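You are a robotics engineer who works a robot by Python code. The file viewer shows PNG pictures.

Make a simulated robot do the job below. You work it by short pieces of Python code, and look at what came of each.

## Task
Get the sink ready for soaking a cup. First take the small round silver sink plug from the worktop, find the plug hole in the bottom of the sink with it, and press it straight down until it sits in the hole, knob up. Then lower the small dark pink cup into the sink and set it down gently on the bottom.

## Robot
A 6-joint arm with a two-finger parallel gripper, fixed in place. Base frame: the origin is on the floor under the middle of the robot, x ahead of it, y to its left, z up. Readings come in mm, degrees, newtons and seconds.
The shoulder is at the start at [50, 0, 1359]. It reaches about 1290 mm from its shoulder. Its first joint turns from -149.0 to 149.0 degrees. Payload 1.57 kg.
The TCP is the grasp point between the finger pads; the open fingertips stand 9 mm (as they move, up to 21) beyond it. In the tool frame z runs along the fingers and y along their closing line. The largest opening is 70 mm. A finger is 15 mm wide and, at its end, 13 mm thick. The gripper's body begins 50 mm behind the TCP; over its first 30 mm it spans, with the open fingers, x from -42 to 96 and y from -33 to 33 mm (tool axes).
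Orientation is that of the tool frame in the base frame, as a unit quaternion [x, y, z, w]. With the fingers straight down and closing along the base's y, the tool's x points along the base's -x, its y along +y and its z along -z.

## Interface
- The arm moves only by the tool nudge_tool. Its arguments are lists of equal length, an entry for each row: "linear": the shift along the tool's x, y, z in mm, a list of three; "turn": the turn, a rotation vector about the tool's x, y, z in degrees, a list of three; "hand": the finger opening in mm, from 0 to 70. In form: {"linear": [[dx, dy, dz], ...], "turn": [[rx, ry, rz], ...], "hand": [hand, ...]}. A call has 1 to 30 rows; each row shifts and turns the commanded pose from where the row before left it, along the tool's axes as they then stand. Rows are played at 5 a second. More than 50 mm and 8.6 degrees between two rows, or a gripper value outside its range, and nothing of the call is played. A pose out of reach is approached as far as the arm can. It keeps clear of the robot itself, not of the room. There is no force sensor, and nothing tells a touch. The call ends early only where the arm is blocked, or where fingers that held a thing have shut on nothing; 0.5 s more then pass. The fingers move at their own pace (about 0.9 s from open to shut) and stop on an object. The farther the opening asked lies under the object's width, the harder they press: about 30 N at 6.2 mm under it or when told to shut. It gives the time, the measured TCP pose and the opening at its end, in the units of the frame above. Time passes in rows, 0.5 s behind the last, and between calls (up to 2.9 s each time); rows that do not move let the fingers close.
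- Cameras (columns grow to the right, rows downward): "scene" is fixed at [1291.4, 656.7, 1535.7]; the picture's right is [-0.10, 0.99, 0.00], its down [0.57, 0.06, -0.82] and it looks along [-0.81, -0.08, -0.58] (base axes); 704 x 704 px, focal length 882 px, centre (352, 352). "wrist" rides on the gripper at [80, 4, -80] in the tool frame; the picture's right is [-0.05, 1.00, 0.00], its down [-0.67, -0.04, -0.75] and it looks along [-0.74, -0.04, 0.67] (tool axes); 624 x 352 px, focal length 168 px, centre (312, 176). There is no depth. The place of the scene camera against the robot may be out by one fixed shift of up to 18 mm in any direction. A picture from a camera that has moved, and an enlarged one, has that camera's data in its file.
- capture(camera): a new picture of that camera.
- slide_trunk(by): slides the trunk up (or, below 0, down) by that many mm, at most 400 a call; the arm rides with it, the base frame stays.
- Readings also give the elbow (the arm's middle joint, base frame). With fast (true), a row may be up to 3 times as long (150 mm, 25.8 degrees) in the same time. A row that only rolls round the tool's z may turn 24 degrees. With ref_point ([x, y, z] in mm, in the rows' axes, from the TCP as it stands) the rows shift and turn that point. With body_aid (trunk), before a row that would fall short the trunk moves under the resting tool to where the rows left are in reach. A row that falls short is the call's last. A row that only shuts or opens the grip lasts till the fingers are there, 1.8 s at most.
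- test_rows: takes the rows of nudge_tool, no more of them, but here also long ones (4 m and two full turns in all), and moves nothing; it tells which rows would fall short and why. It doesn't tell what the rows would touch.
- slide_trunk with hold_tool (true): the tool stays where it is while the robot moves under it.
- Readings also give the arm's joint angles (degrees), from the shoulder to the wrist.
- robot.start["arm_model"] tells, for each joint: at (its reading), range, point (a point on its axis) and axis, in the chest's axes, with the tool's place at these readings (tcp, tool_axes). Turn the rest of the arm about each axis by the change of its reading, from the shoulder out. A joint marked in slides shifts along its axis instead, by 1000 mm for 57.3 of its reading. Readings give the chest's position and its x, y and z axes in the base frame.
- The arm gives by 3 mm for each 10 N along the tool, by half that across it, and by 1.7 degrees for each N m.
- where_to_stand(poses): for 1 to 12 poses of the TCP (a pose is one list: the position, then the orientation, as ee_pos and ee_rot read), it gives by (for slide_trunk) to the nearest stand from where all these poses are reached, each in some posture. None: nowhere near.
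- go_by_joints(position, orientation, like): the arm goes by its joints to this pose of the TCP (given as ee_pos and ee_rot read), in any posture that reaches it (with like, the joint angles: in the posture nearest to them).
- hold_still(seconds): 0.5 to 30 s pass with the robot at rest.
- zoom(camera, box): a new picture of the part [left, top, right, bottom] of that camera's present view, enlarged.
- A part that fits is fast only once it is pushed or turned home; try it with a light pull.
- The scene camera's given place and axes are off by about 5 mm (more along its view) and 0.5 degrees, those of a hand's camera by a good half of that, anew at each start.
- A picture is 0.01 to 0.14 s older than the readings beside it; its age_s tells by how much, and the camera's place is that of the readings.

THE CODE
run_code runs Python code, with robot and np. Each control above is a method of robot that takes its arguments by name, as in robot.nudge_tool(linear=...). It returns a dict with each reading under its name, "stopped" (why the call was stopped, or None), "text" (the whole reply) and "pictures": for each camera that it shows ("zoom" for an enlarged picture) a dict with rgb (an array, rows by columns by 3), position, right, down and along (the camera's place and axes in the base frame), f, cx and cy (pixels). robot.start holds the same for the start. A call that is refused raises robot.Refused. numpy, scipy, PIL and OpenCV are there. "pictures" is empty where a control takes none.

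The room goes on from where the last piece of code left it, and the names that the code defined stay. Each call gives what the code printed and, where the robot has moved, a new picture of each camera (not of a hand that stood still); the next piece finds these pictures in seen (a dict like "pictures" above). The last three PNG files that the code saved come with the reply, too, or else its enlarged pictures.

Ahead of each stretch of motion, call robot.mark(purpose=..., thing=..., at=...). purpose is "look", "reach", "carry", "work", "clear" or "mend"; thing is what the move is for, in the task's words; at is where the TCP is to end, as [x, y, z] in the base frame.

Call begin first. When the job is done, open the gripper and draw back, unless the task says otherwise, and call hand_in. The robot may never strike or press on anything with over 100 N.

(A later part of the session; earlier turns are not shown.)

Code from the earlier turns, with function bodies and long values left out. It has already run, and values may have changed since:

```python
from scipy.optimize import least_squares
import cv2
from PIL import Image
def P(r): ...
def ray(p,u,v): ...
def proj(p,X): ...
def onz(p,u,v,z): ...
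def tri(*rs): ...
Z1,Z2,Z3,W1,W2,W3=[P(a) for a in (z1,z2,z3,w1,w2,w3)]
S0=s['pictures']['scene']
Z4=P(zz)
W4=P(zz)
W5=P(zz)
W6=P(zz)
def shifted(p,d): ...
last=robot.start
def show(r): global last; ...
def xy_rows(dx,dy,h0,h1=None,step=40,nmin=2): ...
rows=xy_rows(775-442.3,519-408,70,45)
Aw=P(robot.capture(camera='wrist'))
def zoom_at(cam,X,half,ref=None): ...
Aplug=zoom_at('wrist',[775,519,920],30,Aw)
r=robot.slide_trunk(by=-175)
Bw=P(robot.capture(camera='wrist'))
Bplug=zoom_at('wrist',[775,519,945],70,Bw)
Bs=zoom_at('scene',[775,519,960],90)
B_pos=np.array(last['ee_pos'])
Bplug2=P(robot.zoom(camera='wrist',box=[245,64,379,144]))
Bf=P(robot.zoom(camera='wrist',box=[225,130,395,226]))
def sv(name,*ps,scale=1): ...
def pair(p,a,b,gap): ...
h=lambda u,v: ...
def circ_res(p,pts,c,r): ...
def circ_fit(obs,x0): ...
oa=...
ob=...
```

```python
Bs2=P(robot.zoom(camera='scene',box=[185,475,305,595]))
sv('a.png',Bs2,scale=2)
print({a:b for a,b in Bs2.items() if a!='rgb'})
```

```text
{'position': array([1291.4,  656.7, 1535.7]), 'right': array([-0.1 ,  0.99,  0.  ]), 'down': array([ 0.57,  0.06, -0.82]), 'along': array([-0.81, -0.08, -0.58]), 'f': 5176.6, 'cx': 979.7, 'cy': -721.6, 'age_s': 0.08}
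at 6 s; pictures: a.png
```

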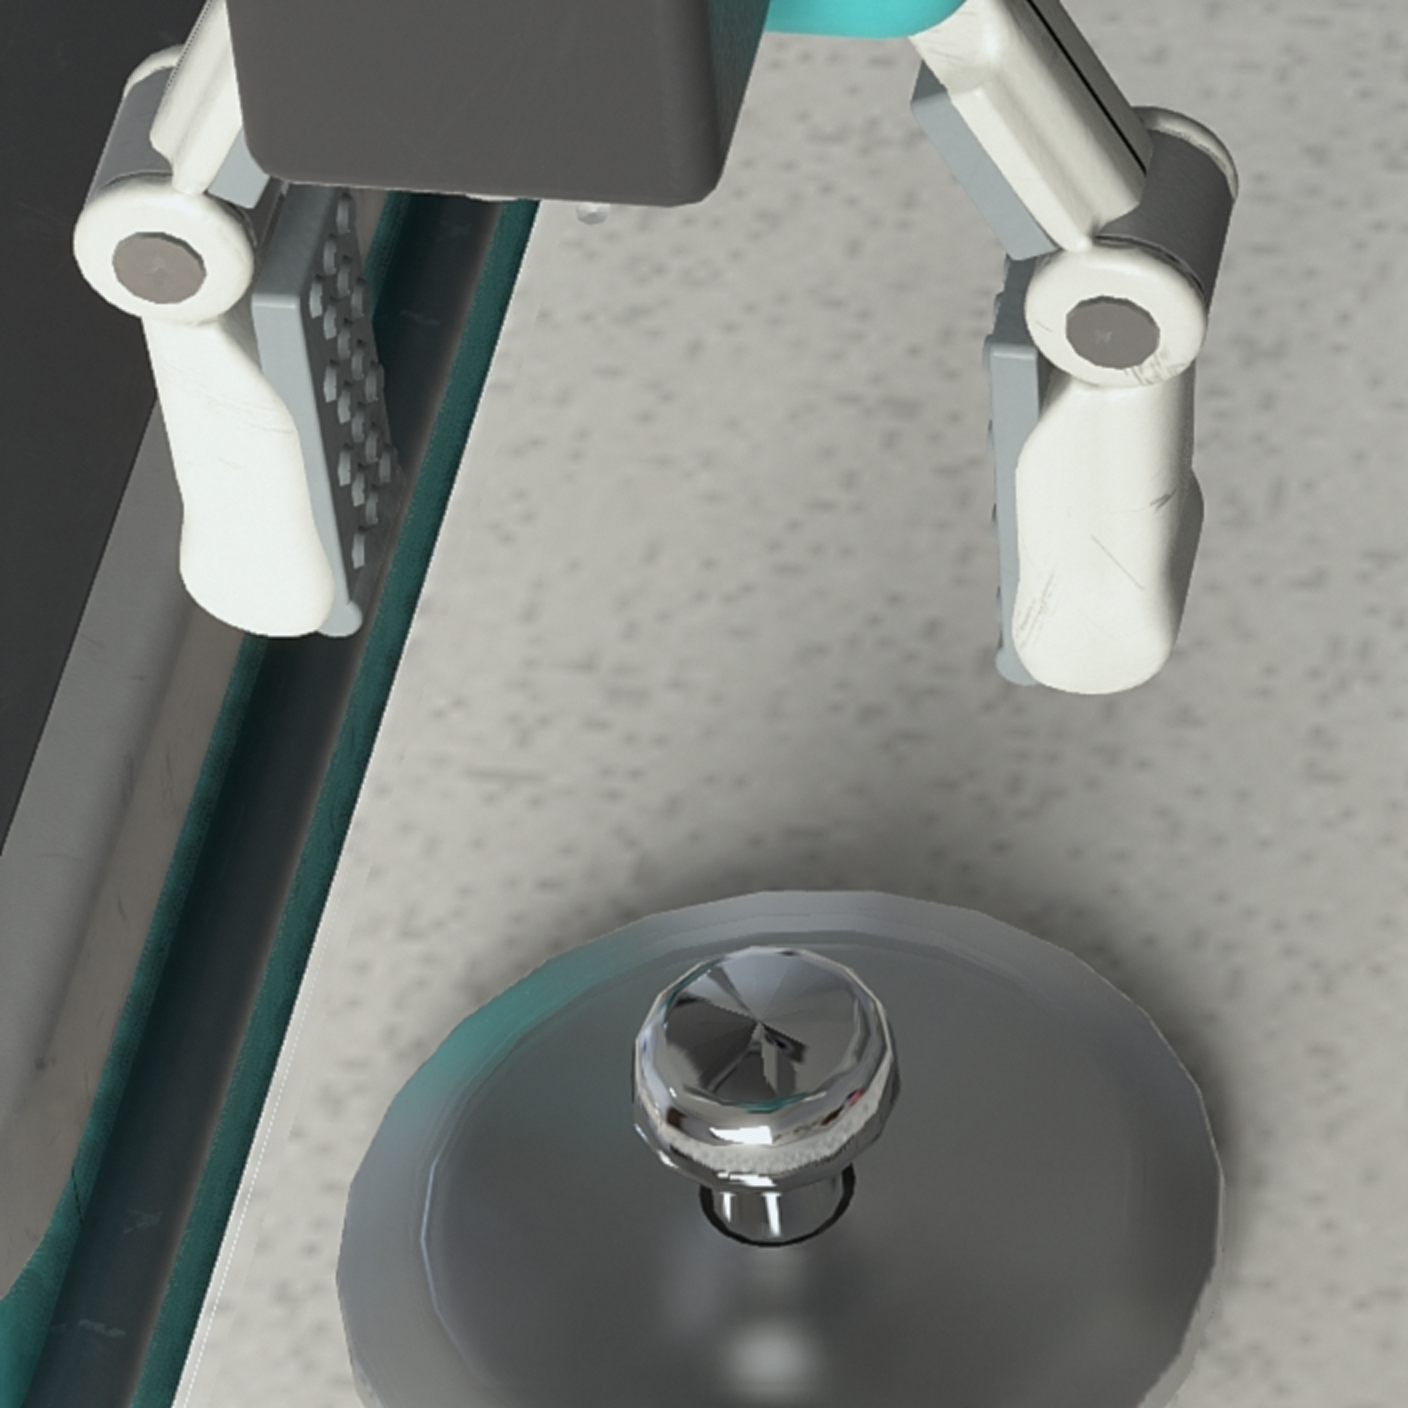

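```python
tipfar,_=pair(Bf,h(391,228),h(857,210),46.3)
tipnear,_=pair(Bf,h(358,112),h(871,92),46.3)
ts,_=pair(Bs2,h(361,620),h(996,665),46.3)
print(tipfar,tipnear,ts, 'top',pair(Bs2,h(300,297),h(988,345),48.6)[0],pair(Bf,h(321,487),h(922,470),48.6)[0])
d=tipfar-ts; cen=(tipfar+tipnear)/2
apex,e=tri(ray(shifted(Bs2,d),*h(760,1023)),ray(Bplug2,311,250.5)); print('apex',apex,e,apex-cen)
def onaxis(p,u,v,c):
    o,dd=ray(p,u,v); t=((c[:2]-o[:2])@dd[:2])/(dd[:2]@dd[:2]); return o+t*dd
print('stem base',onaxis(shifted(Bs2,d),*h(776,1187),apex)-cen)
os_=[(128,370),(133,322),(155,277),(195,240),(250,207),(325,184),(395,182),(455,196),(510,225),(550,268),(570,320),(566,372),(545,425),(505,470),(450,502),(380,521),(310,525),(245,512),(190,485),(150,445)]
x,e=circ_fit([(shifted(Z1,d),os_),(Bplug2,ob)],[775,519,913,33]);print('disc',x,e,x[:3]-cen)
print('knob dia',np.linalg.norm(onz(Bplug2,*h(525,470),apex[2]-4)-onz(Bplug2,*h(718,465),apex[2]-4)))
# worktop height from speckle homography between wrist A and B and the scene
def ortho(p,z,x0,x1,y0,y1,res=0.25):
    xs,ys=np.meshgrid(np.arange(x0,x1,res),np.arange(y0,y1,res),indexing='ij')
    uv=proj(p,np.stack([xs,ys,np.full_like(xs,z)],-1)).astype(np.float32)
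    return cv2.remap(p['rgb'].astype(np.uint8),uv[...,0]-0.5,uv[...,1]-0.5,cv2.INTER_CUBIC)
def hp(im):
    g=im.astype(np.float32).mean(2);return cv2.GaussianBlur(g,(0,0),1.5)-cv2.GaussianBlur(g,(0,0),7)
for z in (902,906,910,914):
    a=hp(ortho(shifted(Bs,d),z,760,810,560,580));b=hp(ortho(Bplug,z,750,820,550,590))
    m=cv2.matchTemplate(b,a,cv2.TM_CCOEFF_NORMED);i=np.unravel_index(m.argmax(),m.shape);print(z,m.max(),np.array(i)*.25-10)
```

```text
[779.05 519.14 986.95] [764.37 519.16 987.37] [782.46 511.45 984.78] top [ 785.98  512.31 1020.47] [ 777.52  519.18 1019.35]
apex [774.27 520.99 941.59] [np.float64(0.12063265891754436), np.float64(0.12063265891768445)] [  2.56   1.84 -45.57]
stem base [  2.53   1.94 -63.86]
disc [774.4  520.99 919.27  33.47] 0.2918791308783315 [  2.69   1.85 -67.89]
knob dia 19.64513630026758
902 0.14204803 [ 8.5  -4.25]
906 0.12844342 [8.   3.75]
910 0.86169016 [7.75 1.5 ]
914 0.9384879 [ 2.25 -0.25]
at 6 s; pictures: none, as the robot has not moved
```

```python
robot.mark(purpose='reach',thing='small round silver sink plug',at=[777.5,521.5,943])
r=robot.nudge_tool(linear=[[-2.5,1.8,0]],turn=[[0,0,0]],hand=[38]); show(r)
r=robot.slide_trunk(by=-54.5); show(r)
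Cs=P(robot.zoom(camera='scene',box=[192,505,312,625]))
Cw=P(robot.zoom(camera='wrist',box=[205,80,418,200]))
sv('a.png',Cs,scale=2);sv('b.png',Cw,scale=2)
```

```text
{'stopped': None, 'time_s': 6.3, 'ee_pos': [778.3, 522.0, 997.4], 'ee_rot': [-0.001, 1.0, 0.0, 0.002], 'finger_gap': 37.7, 'joint angles': [-35.6, 0.0, 11.9, 11.9, 0.0, -90.0, 35.6], 'chest position': [0.1, -0.0, 1184.0]}
{'stopped': None, 'time_s': 7.5, 'ee_pos': [777.5, 522.8, 943.6], 'ee_rot': [-0.001, 1.0, 0.0, 0.002], 'finger_gap': 37.7, 'joint angles': [-35.6, 0.0, 11.9, 11.9, -0.1, -90.0, 35.6], 'chest position': [-1.3, -0.1, 1129.6]}
at 8 s; pictures: scene, wrist, a.png, b.png
```

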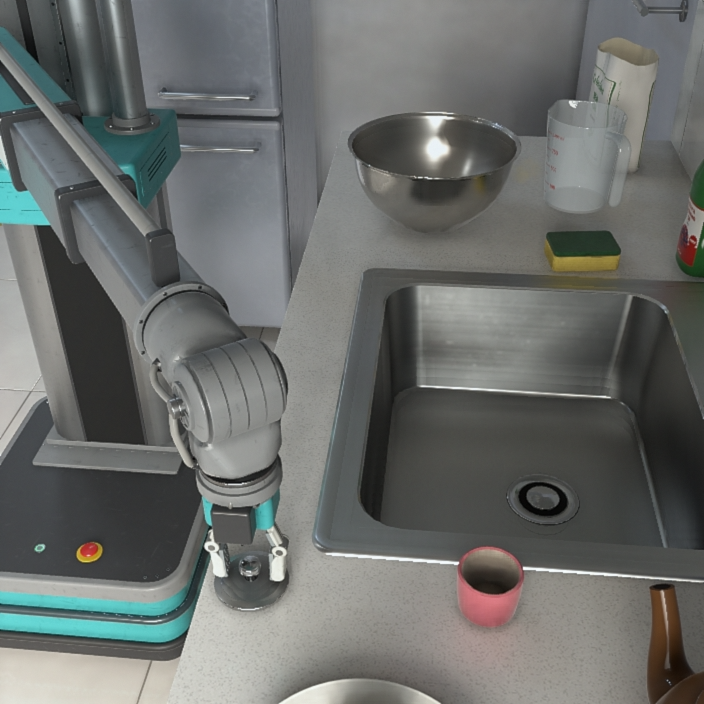

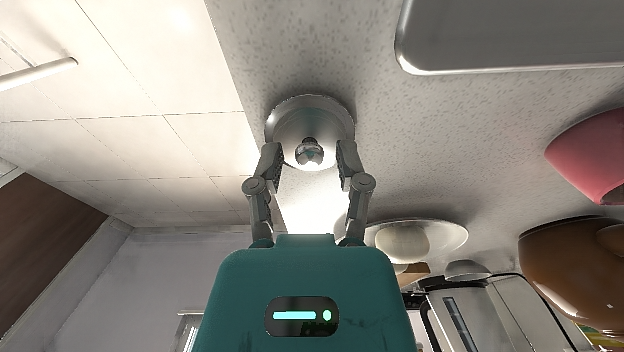

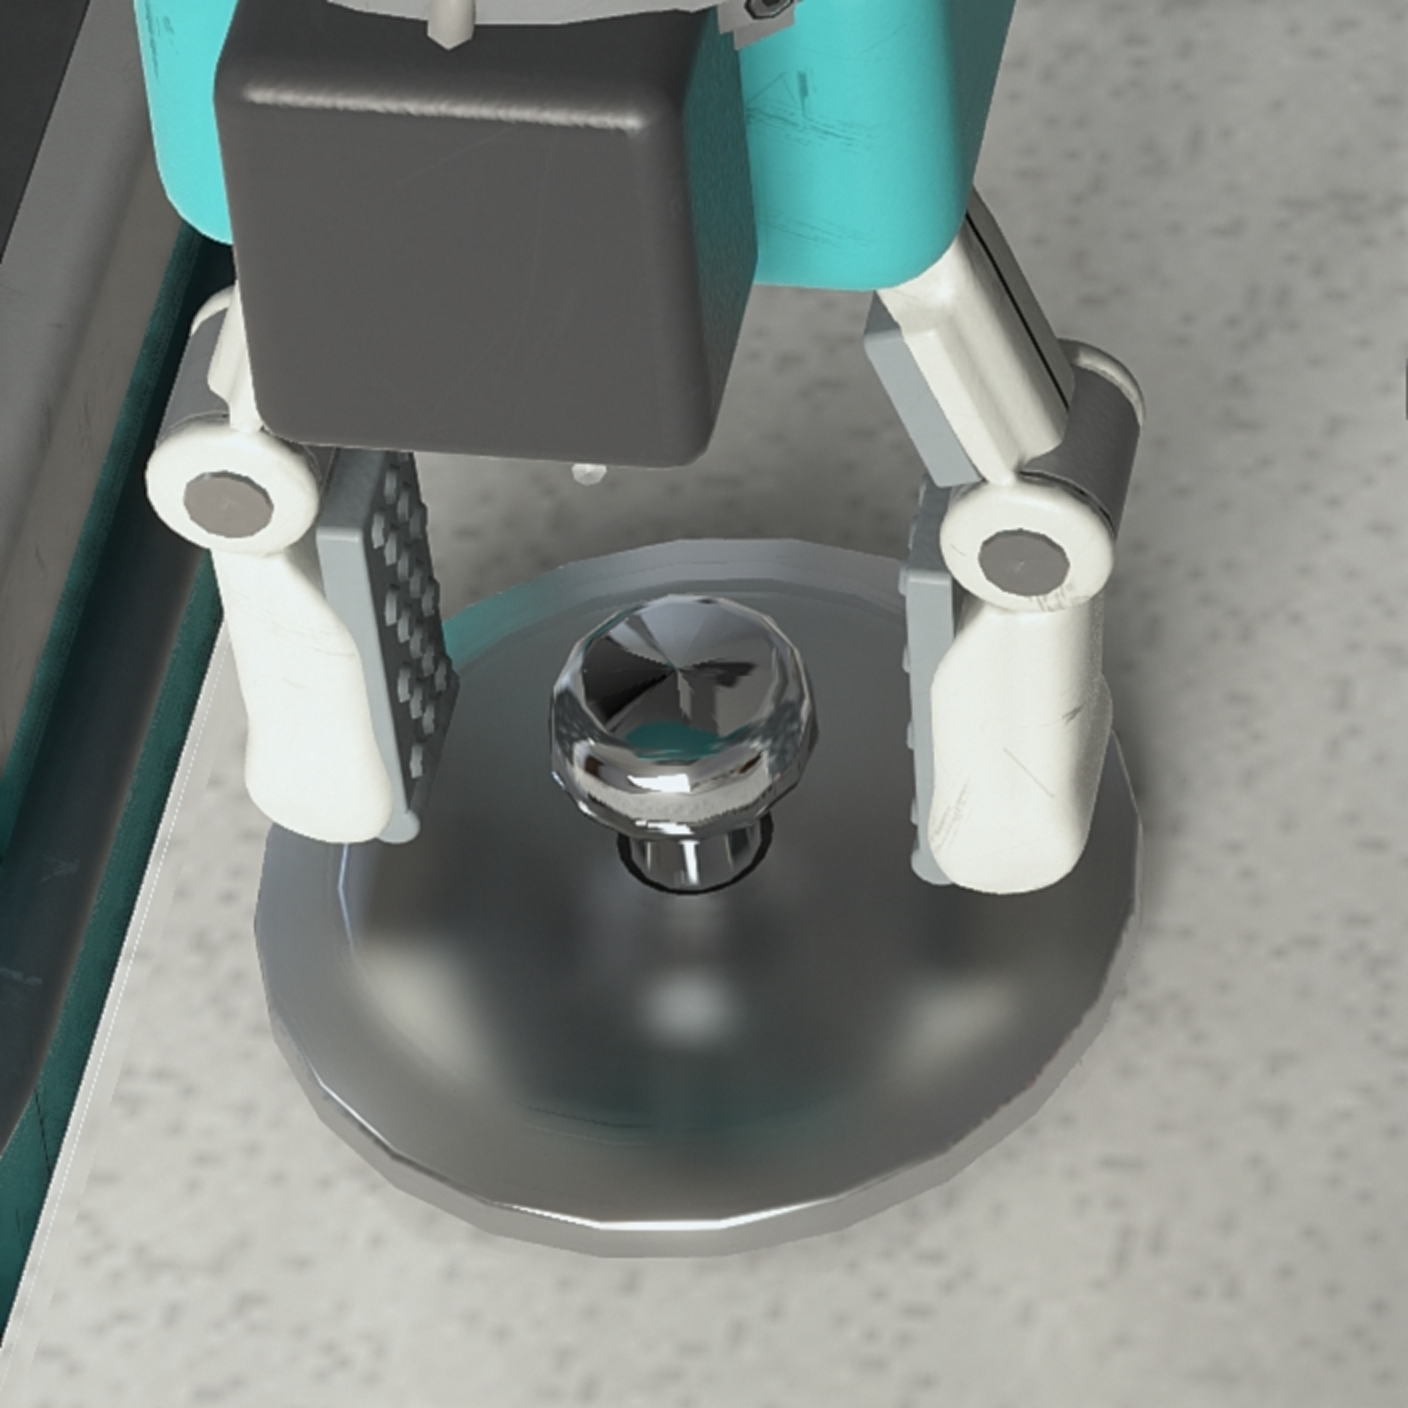

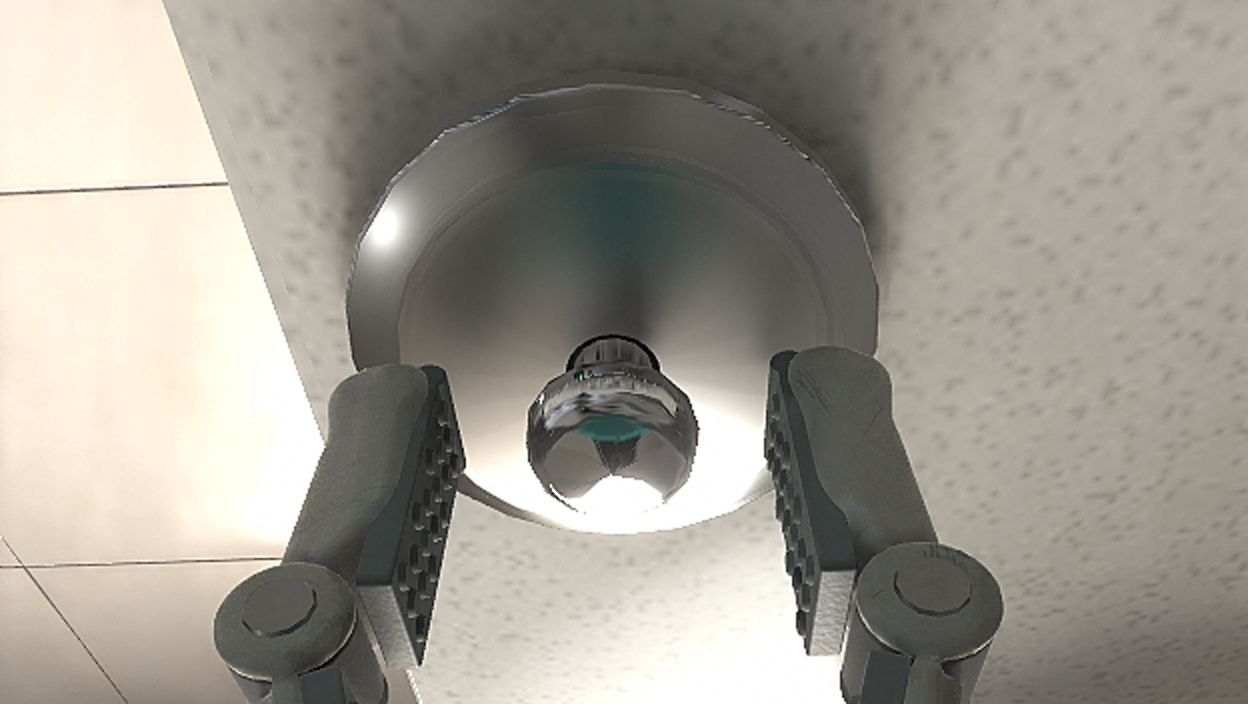

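```python
r=robot.nudge_tool(linear=[[0,0,0]],turn=[[0,0,0]],hand=[12]); show(r)
Ds=P(robot.zoom(camera='scene',box=[192,505,312,625]))
Dw=P(robot.zoom(camera='wrist',box=[205,80,418,200]))
if 14<r['finger_gap']<23:
    robot.mark(purpose='carry',thing='small round silver sink plug',at=[464,823,775])
    r=robot.slide_trunk(by=50); show(r)
    Es=P(robot.zoom(camera='scene',box=[185,470,305,590]))
    Ew=P(robot.zoom(camera='wrist',box=[205,80,418,200]))
    E_pos=np.array(r['ee_pos'])
    sv('a.png',Es,scale=2);sv('b.png',Dw,Ew,scale=2)
```

```text
{'stopped': None, 'time_s': 8.8, 'ee_pos': [777.4, 522.3, 943.8], 'ee_rot': [0.0, 1.0, 0.0, 0.002], 'finger_gap': 20.5, 'joint angles': [-35.6, 0.0, 11.9, 11.9, 0.0, -89.9, 35.6], 'chest position': [-1.3, -0.2, 1129.6]}
{'stopped': None, 'time_s': 10.0, 'ee_pos': [777.2, 522.2, 994.2], 'ee_rot': [0.0, 1.0, 0.0, 0.001], 'finger_gap': 20.5, 'joint angles': [-35.6, 0.0, 11.9, 11.9, 0.0, -89.9, 35.6], 'chest position': [-0.1, 0.8, 1179.7]}
at 10 s; pictures: scene, wrist, a.png, b.png
```

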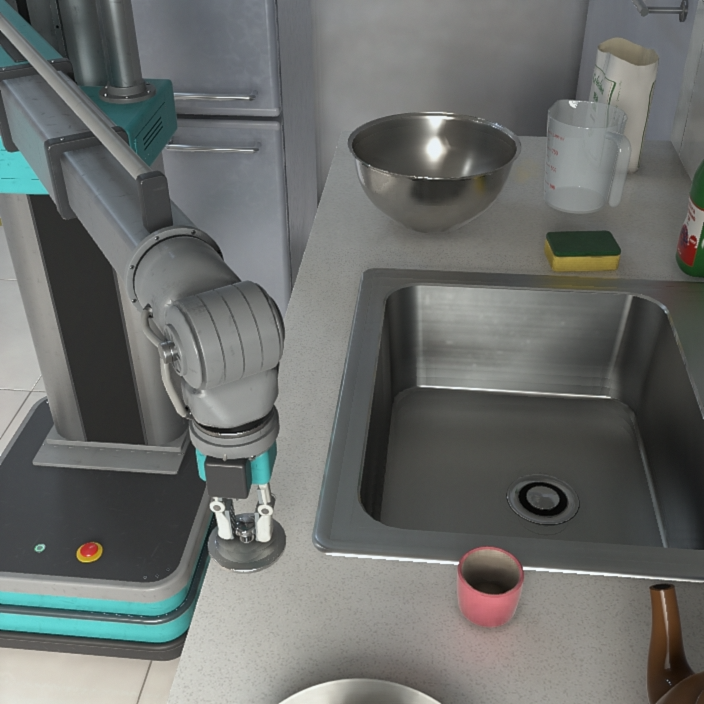

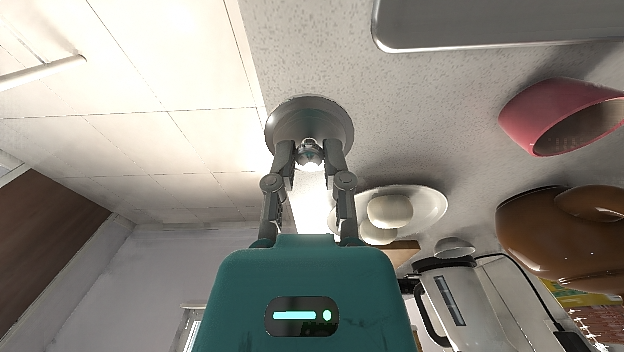

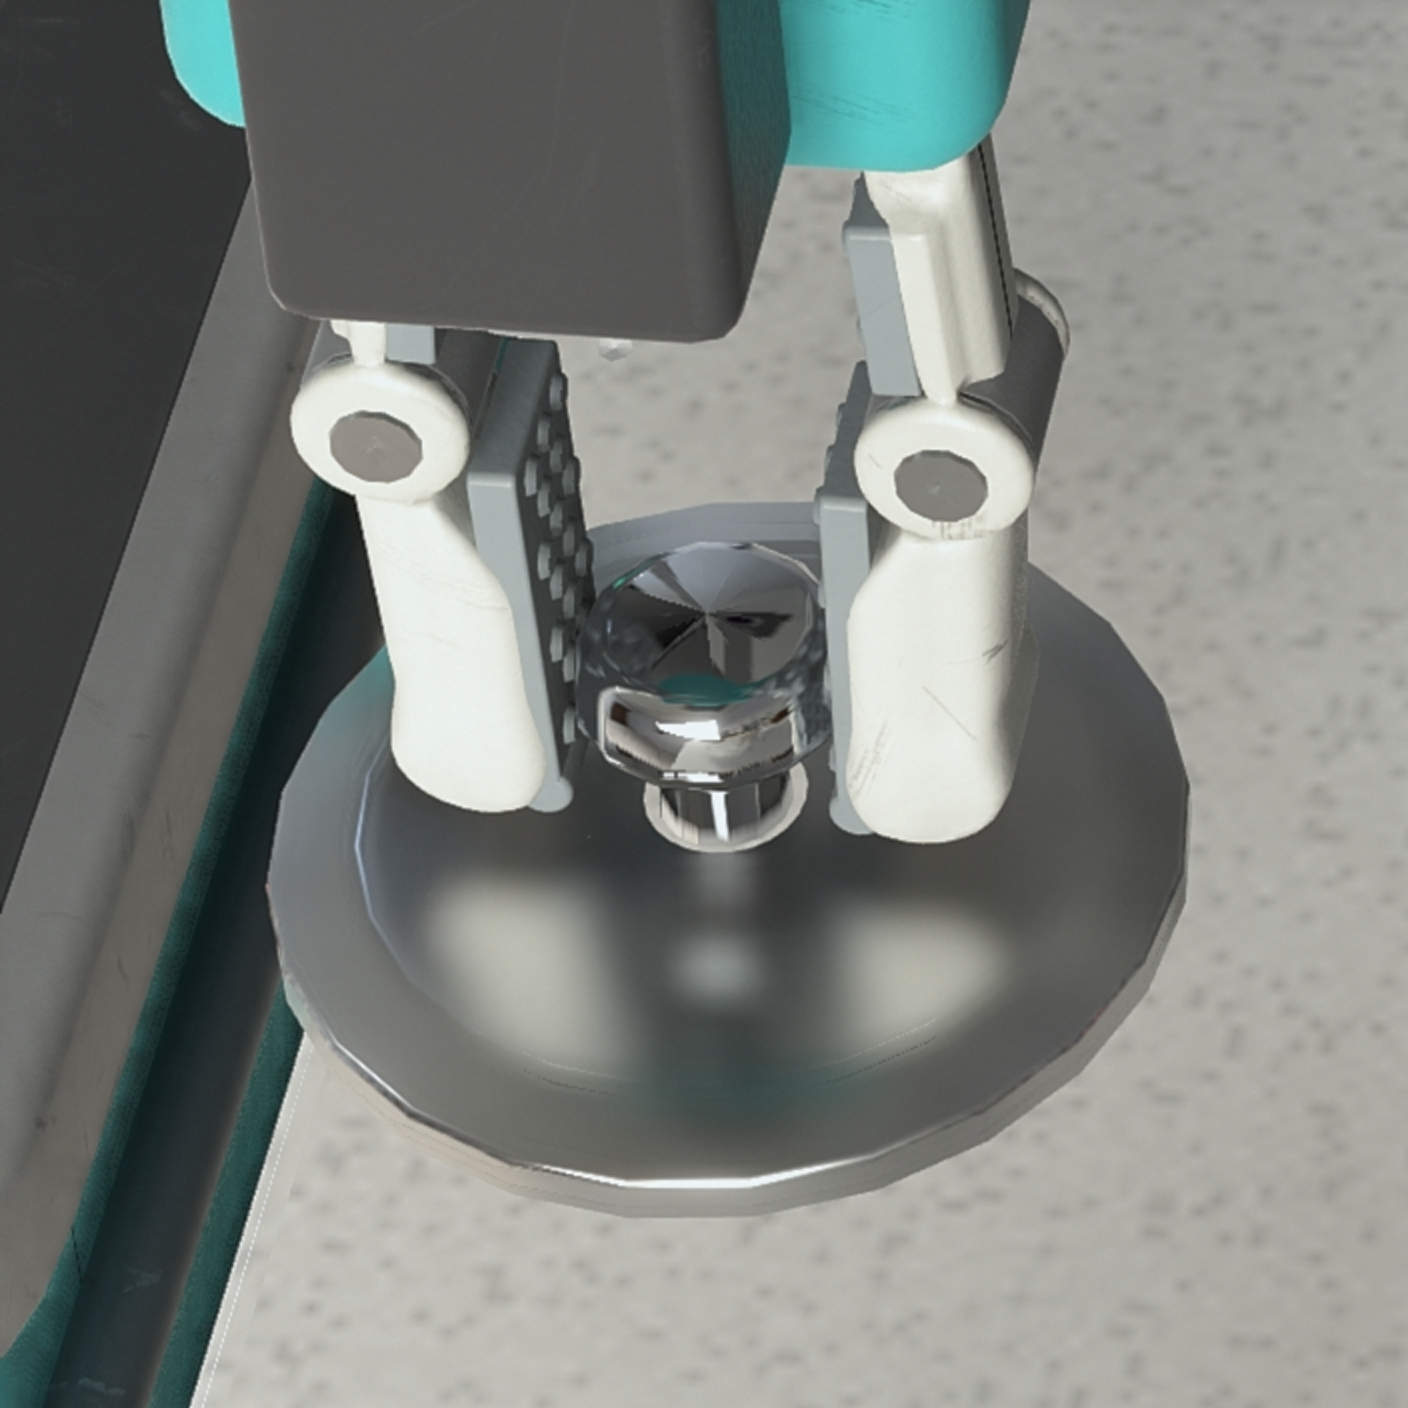

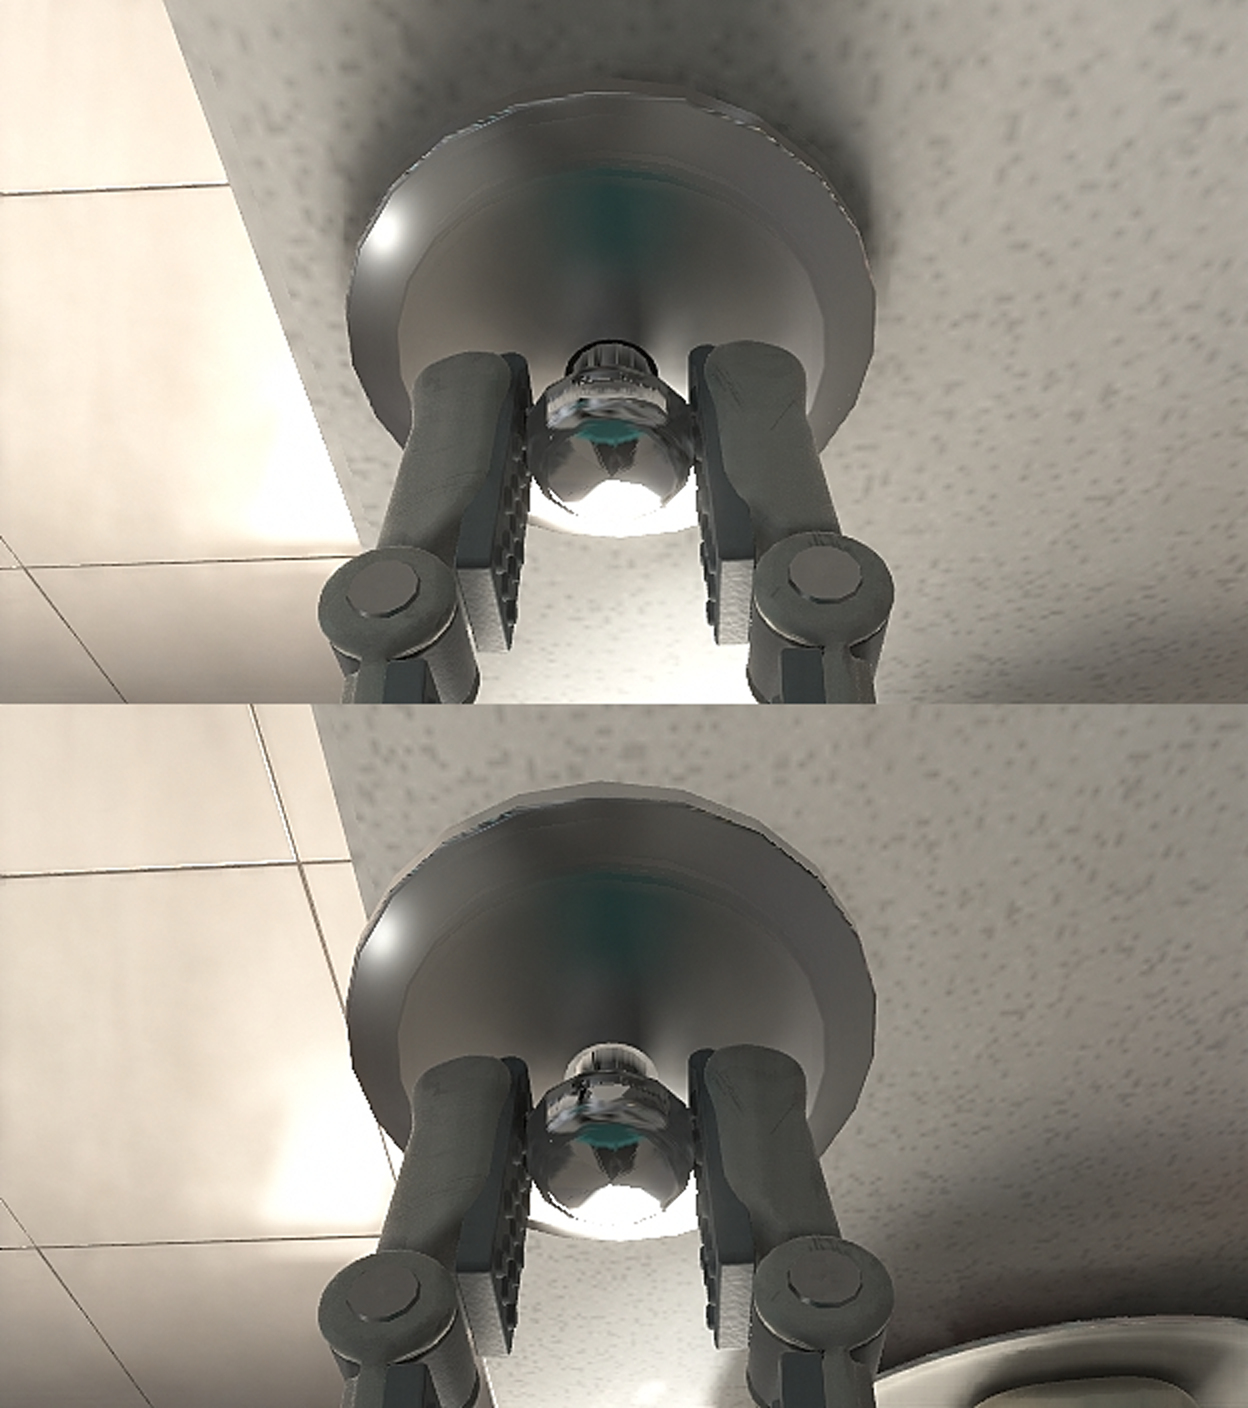

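```python
Earm=P(robot.zoom(camera='scene',box=[0,30,300,330]))
Ecup=P(robot.zoom(camera='wrist',box=[464,70,624,160]))
rows=xy_rows(464-777.4,824-522.3,12,step=38)
print(robot.test_rows(**rows)['text'])
r=robot.nudge_tool(**rows); show(r); F_pos=np.array(r['ee_pos'])
Fw=P(robot.capture(camera='wrist'))
Fd=zoom_at('wrist',[464,824,738],42,Fw)
Fs=zoom_at('scene',F_pos-[0,0,15],60)
Farm=P(robot.zoom(camera='scene',box=[250,0,704,454]))
sv('a.png',Earm);sv('b.png',Fd,scale=2);sv('c.png',Fs,scale=2)
```

```text
every row is in reach
{'stopped': None, 'time_s': 13.8, 'ee_pos': [463.3, 822.0, 993.7], 'ee_rot': [0.0, 1.0, 0.0, 0.002], 'finger_gap': 20.5, 'joint angles': [-63.3, 0.0, 12.6, 12.6, -0.1, -90.0, 63.3], 'chest position': [-0.4, 0.8, 1179.7]}
at 14 s; pictures: scene, wrist, a.png, b.png, c.png
```

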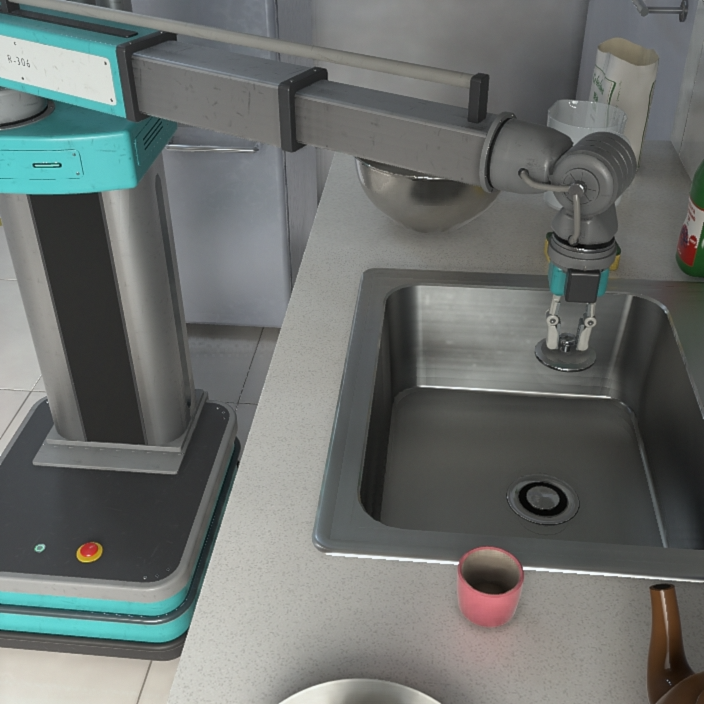

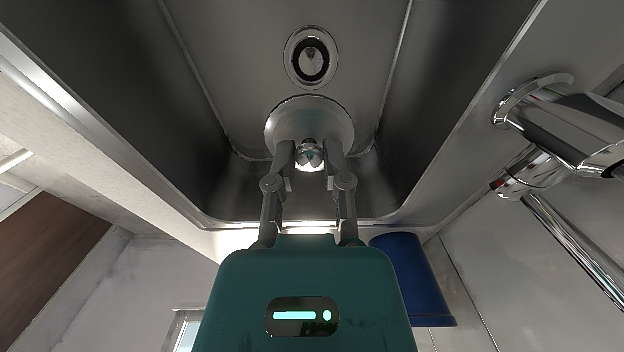

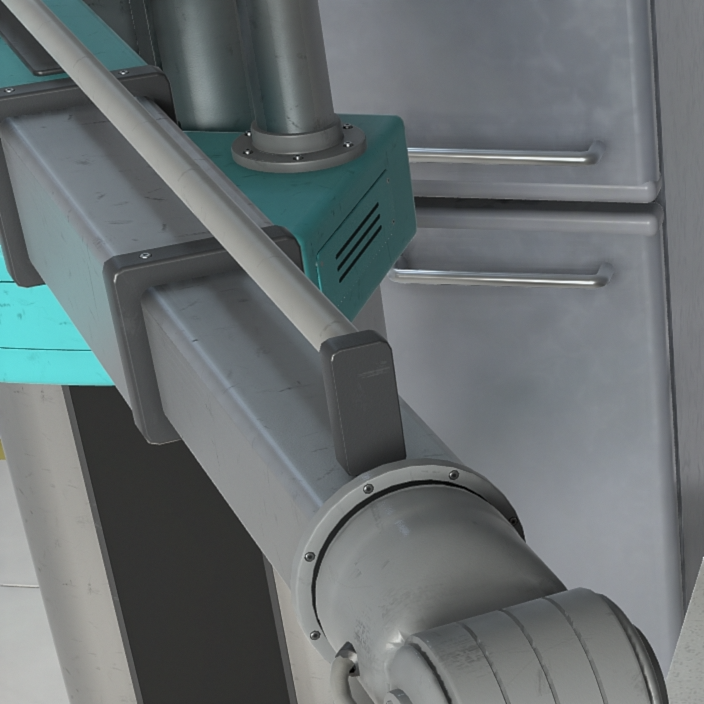

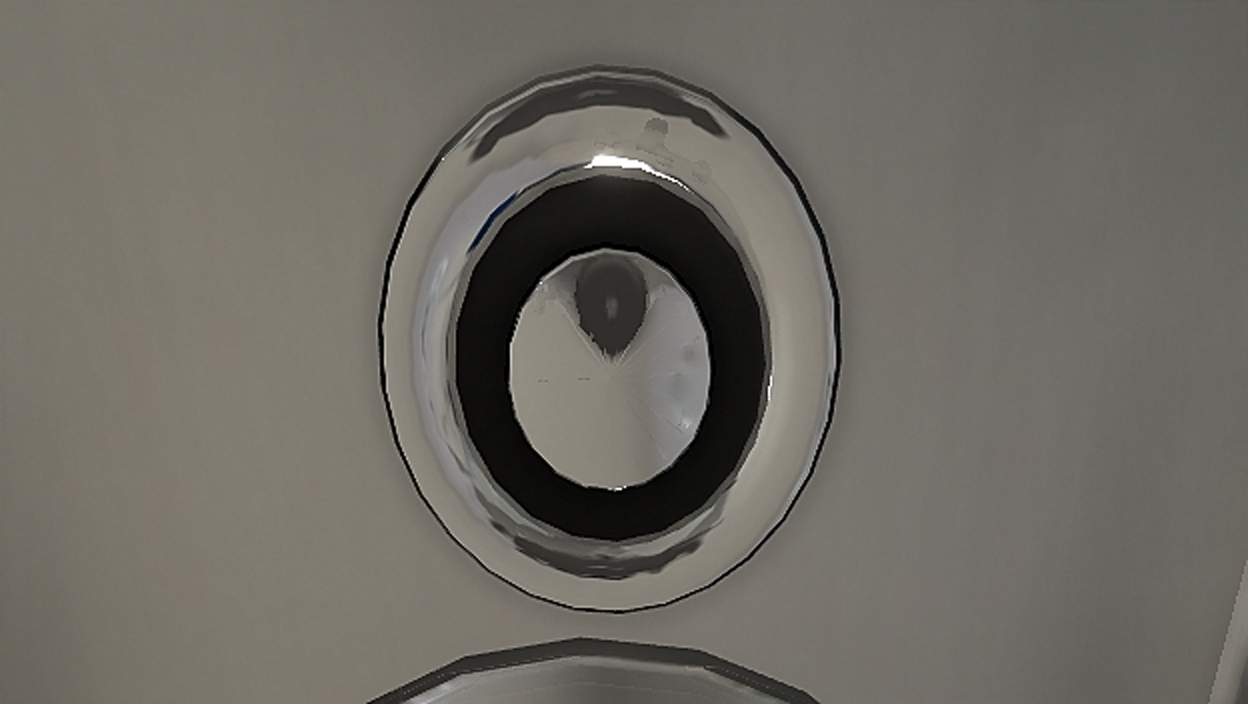

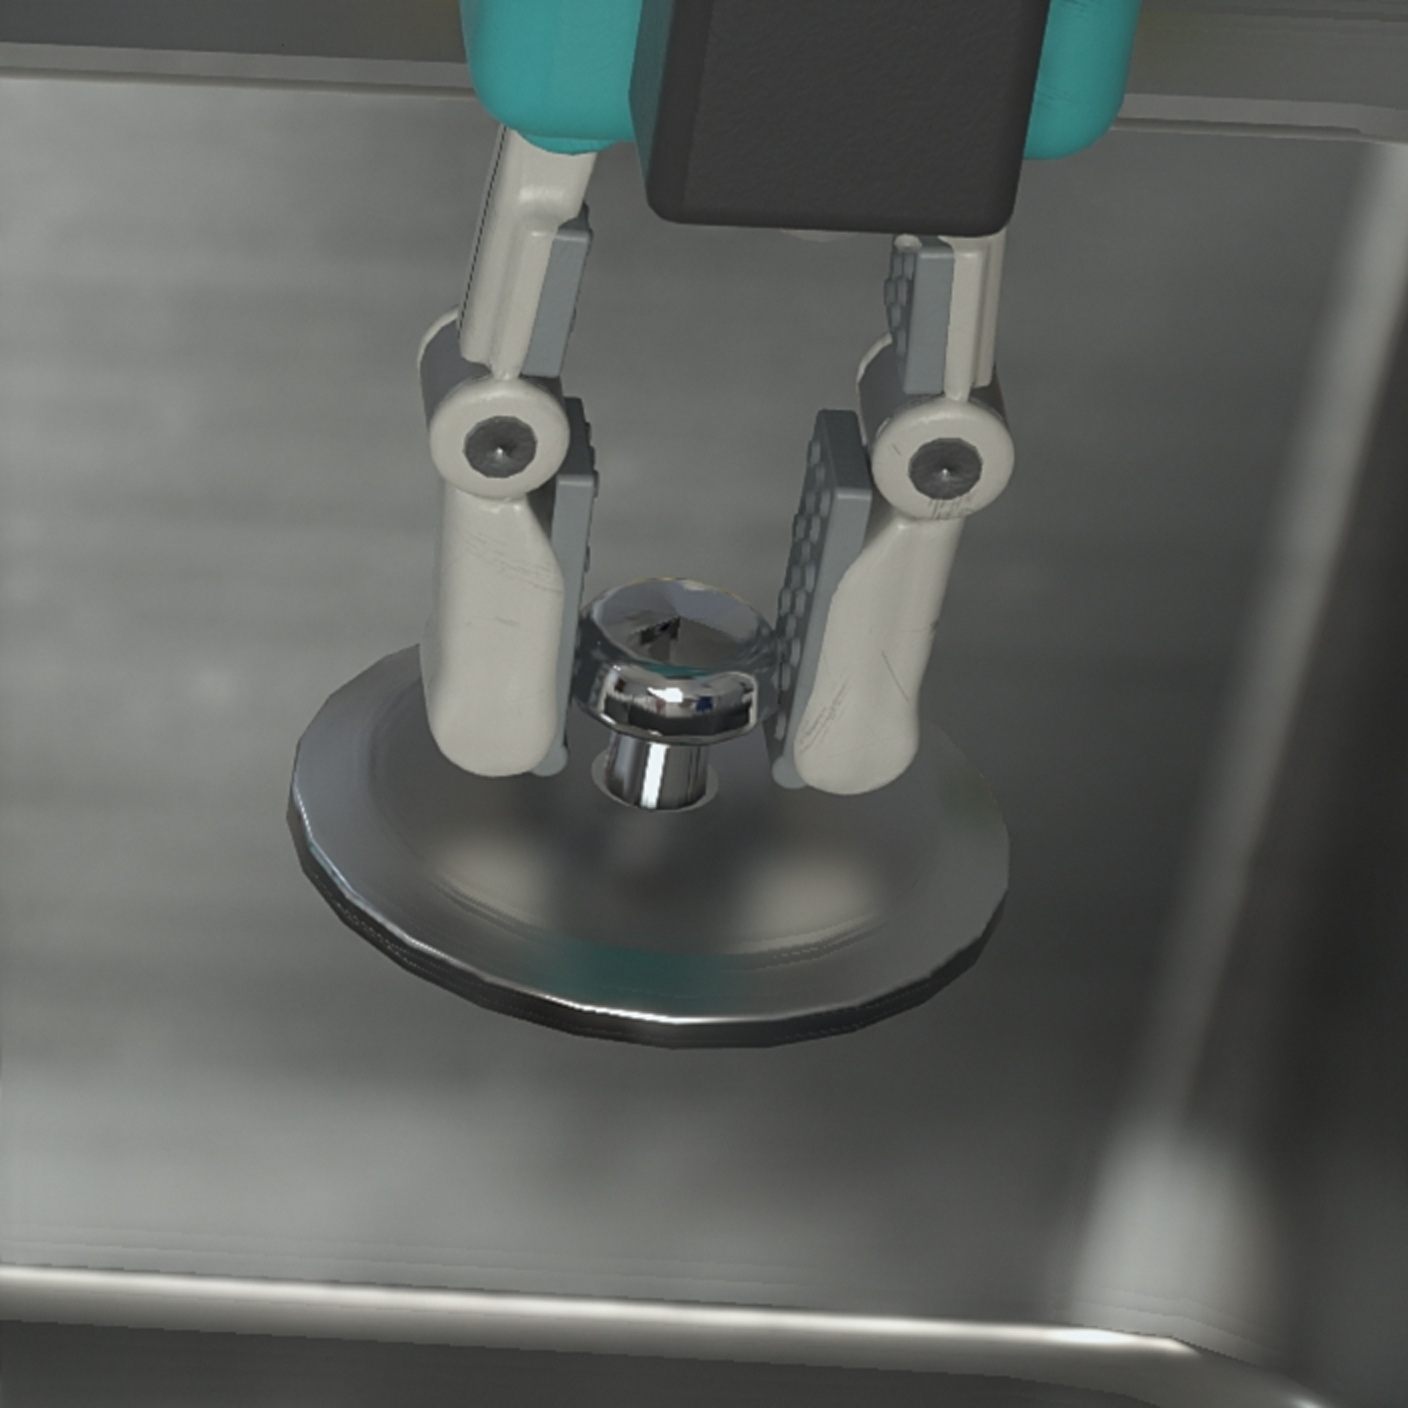

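```python
Fp=P(robot.zoom(camera='wrist',box=[205,80,418,200]))
# plug disc top edge in wrist zoom (same box as Ew), x2 coordinates
op=[h(u,v-704) for u,v in [(604,797),(680,803),(750,832),(810,873),(853,925),(874,990),(873,1052),(855,1112),(822,1160),(690,1230),(620,1240),(550,1232),(402,1152),(365,1095),(348,1030),(357,965),(388,900),(440,850),(515,812)]]
def fit_r(p,pts,r,x0):
    s_=least_squares(lambda x:circ_res(p,pts,x,r),x0);return s_.x,np.std(s_.fun)
cw,e=fit_r(Fp,op,33.47,F_pos-[0,0,28]);print('disc wrist',cw,e,cw-Fp['position'])
osF=[h(*a) for a in [(289,800),(298,742),(328,693),(385,656),(985,778),(1008,830),(1006,885),(980,935),(930,978),(860,1005),(775,1019),(680,1020),(580,1007),(490,982),(410,945),(350,900),(308,850)]]
cs,e=fit_r(Fs,osF,33.47,F_pos-[0,0,28]);print('disc scene',cs,e)
dF=cw-cs
odF=[h(*a) for a in [(608,248),(645,254),(672,276),(695,305),(708,345),(710,390),(700,435),(680,465),(650,484),(617,490),(582,487),(552,468),(528,440),(513,405),(509,360),(517,320),(540,282),(572,256)]]
print('drain apex',tri(ray(Fd,*h(611,375)),ray(shifted(Z2,dF),352,332)))
X,_=tri(ray(Fd,*h(611,375)),ray(shifted(Z2,dF),352,332));print(X-cw)
print('with W5',tri(ray(Fd,*h(611,375)),ray(W5,312,190)))
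Fc=P(robot.zoom(camera='scene',box=[230,50,350,170]))
Fc2=P(robot.zoom(camera='scene',box=[440,70,660,290]))
sv('a.png',Fc);sv('b.png',Fc2);sv('c.png',Z2['rgb'][170:530,110:600],scale=3)
```

```text
disc wrist [461.31 821.54 968.99] 0.17750090067293767 [  76.81   -5.76 -104.41]
disc scene [471.59 809.56 971.17] 0.19500096701623146
drain apex (array([464.55, 822.66, 751.08]), [np.float64(1.178554039546902), np.float64(1.1785540395470306)])
[   3.25    1.12 -217.91]
with W5 (array([466.69, 821.41, 744.42]), [np.float64(0.6708130618387517), np.float64(0.6708130618385918)])
at 14 s; pictures: a.png, b.png, c.png
```

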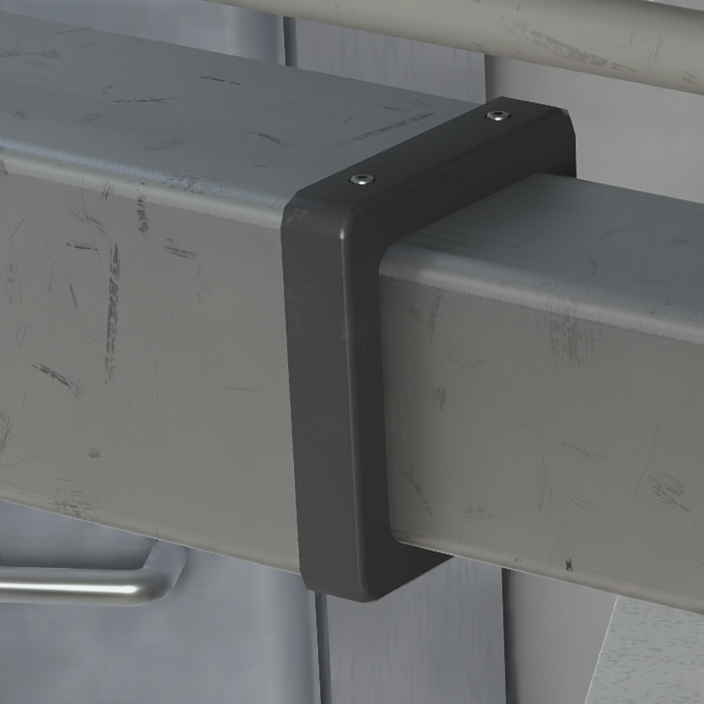

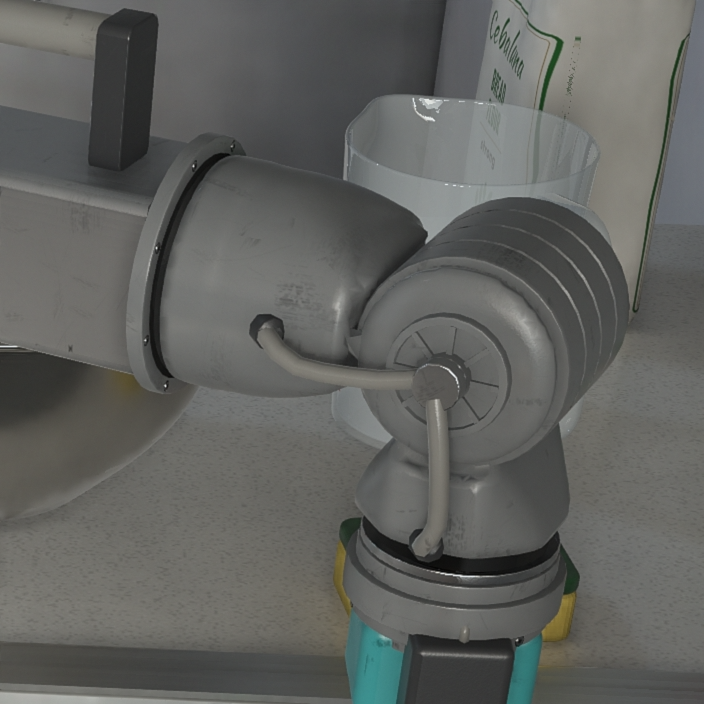

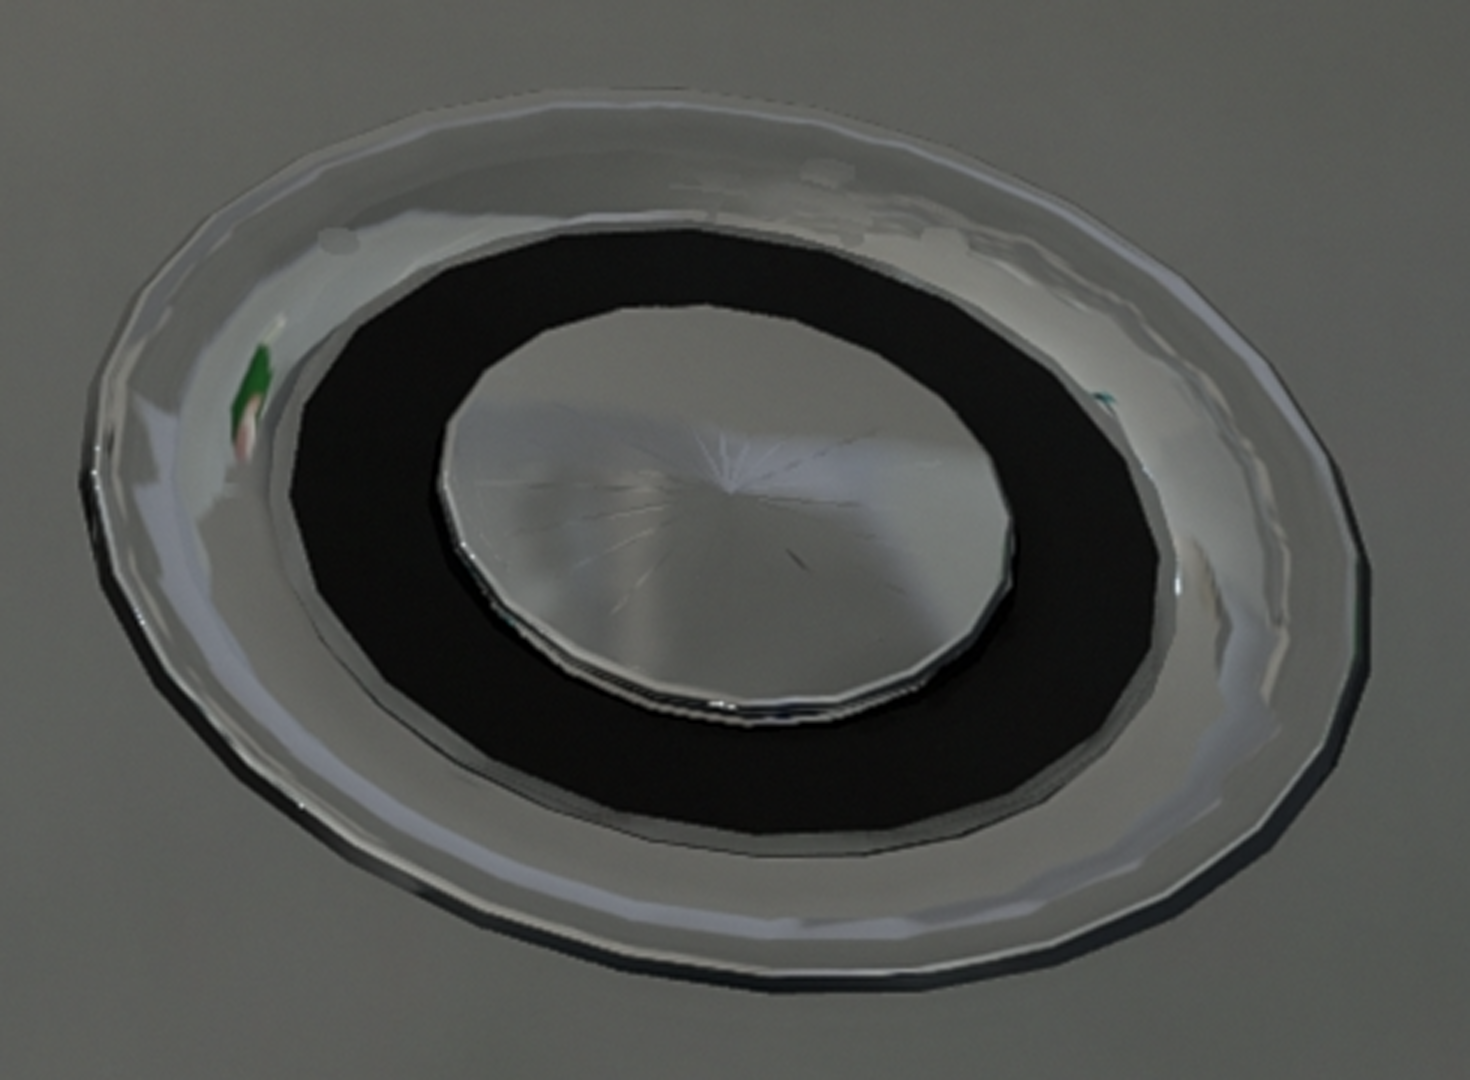

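```python
dS=dF+np.array([3,0,-4.5])
for uv in [(362,179),(497,116),(570,110)]: print('collar',onz(shifted(Fc,dS),*uv,1221))
for uv in [(170,700),(250,430),(335,155)]: print('edge',onz(shifted(S0,dS),*uv,910))
r=robot.slide_trunk(by=-170); show(r); G_pos=np.array(r['ee_pos'])
Gw=P(robot.zoom(camera='wrist',box=[205,58,418,178]))
Gs=P(robot.zoom(camera='scene',box=[486,415,606,535]))
sv('a.png',Gw,scale=2);sv('b.png',Gs,scale=2)
```

```text
collar [ 353.19  507.14 1221.  ]
collar [ 314.36  526.69 1221.  ]
collar [ 309.35  539.95 1221.  ]
edge [894.63 485.51 910.  ]
edge [568.16 483.61 910.  ]
edge [-191.02  485.43  910.  ]
{'stopped': None, 'time_s': 16.3, 'ee_pos': [464.1, 822.2, 823.6], 'ee_rot': [0.0, 1.0, 0.0, 0.002], 'finger_gap': 20.5, 'joint angles': [-63.3, 0.0, 12.6, 12.6, 0.0, -90.0, 63.2], 'chest position': [0.4, 0.1, 1009.5]}
at 16 s; pictures: scene, wrist, a.png, b.png
```

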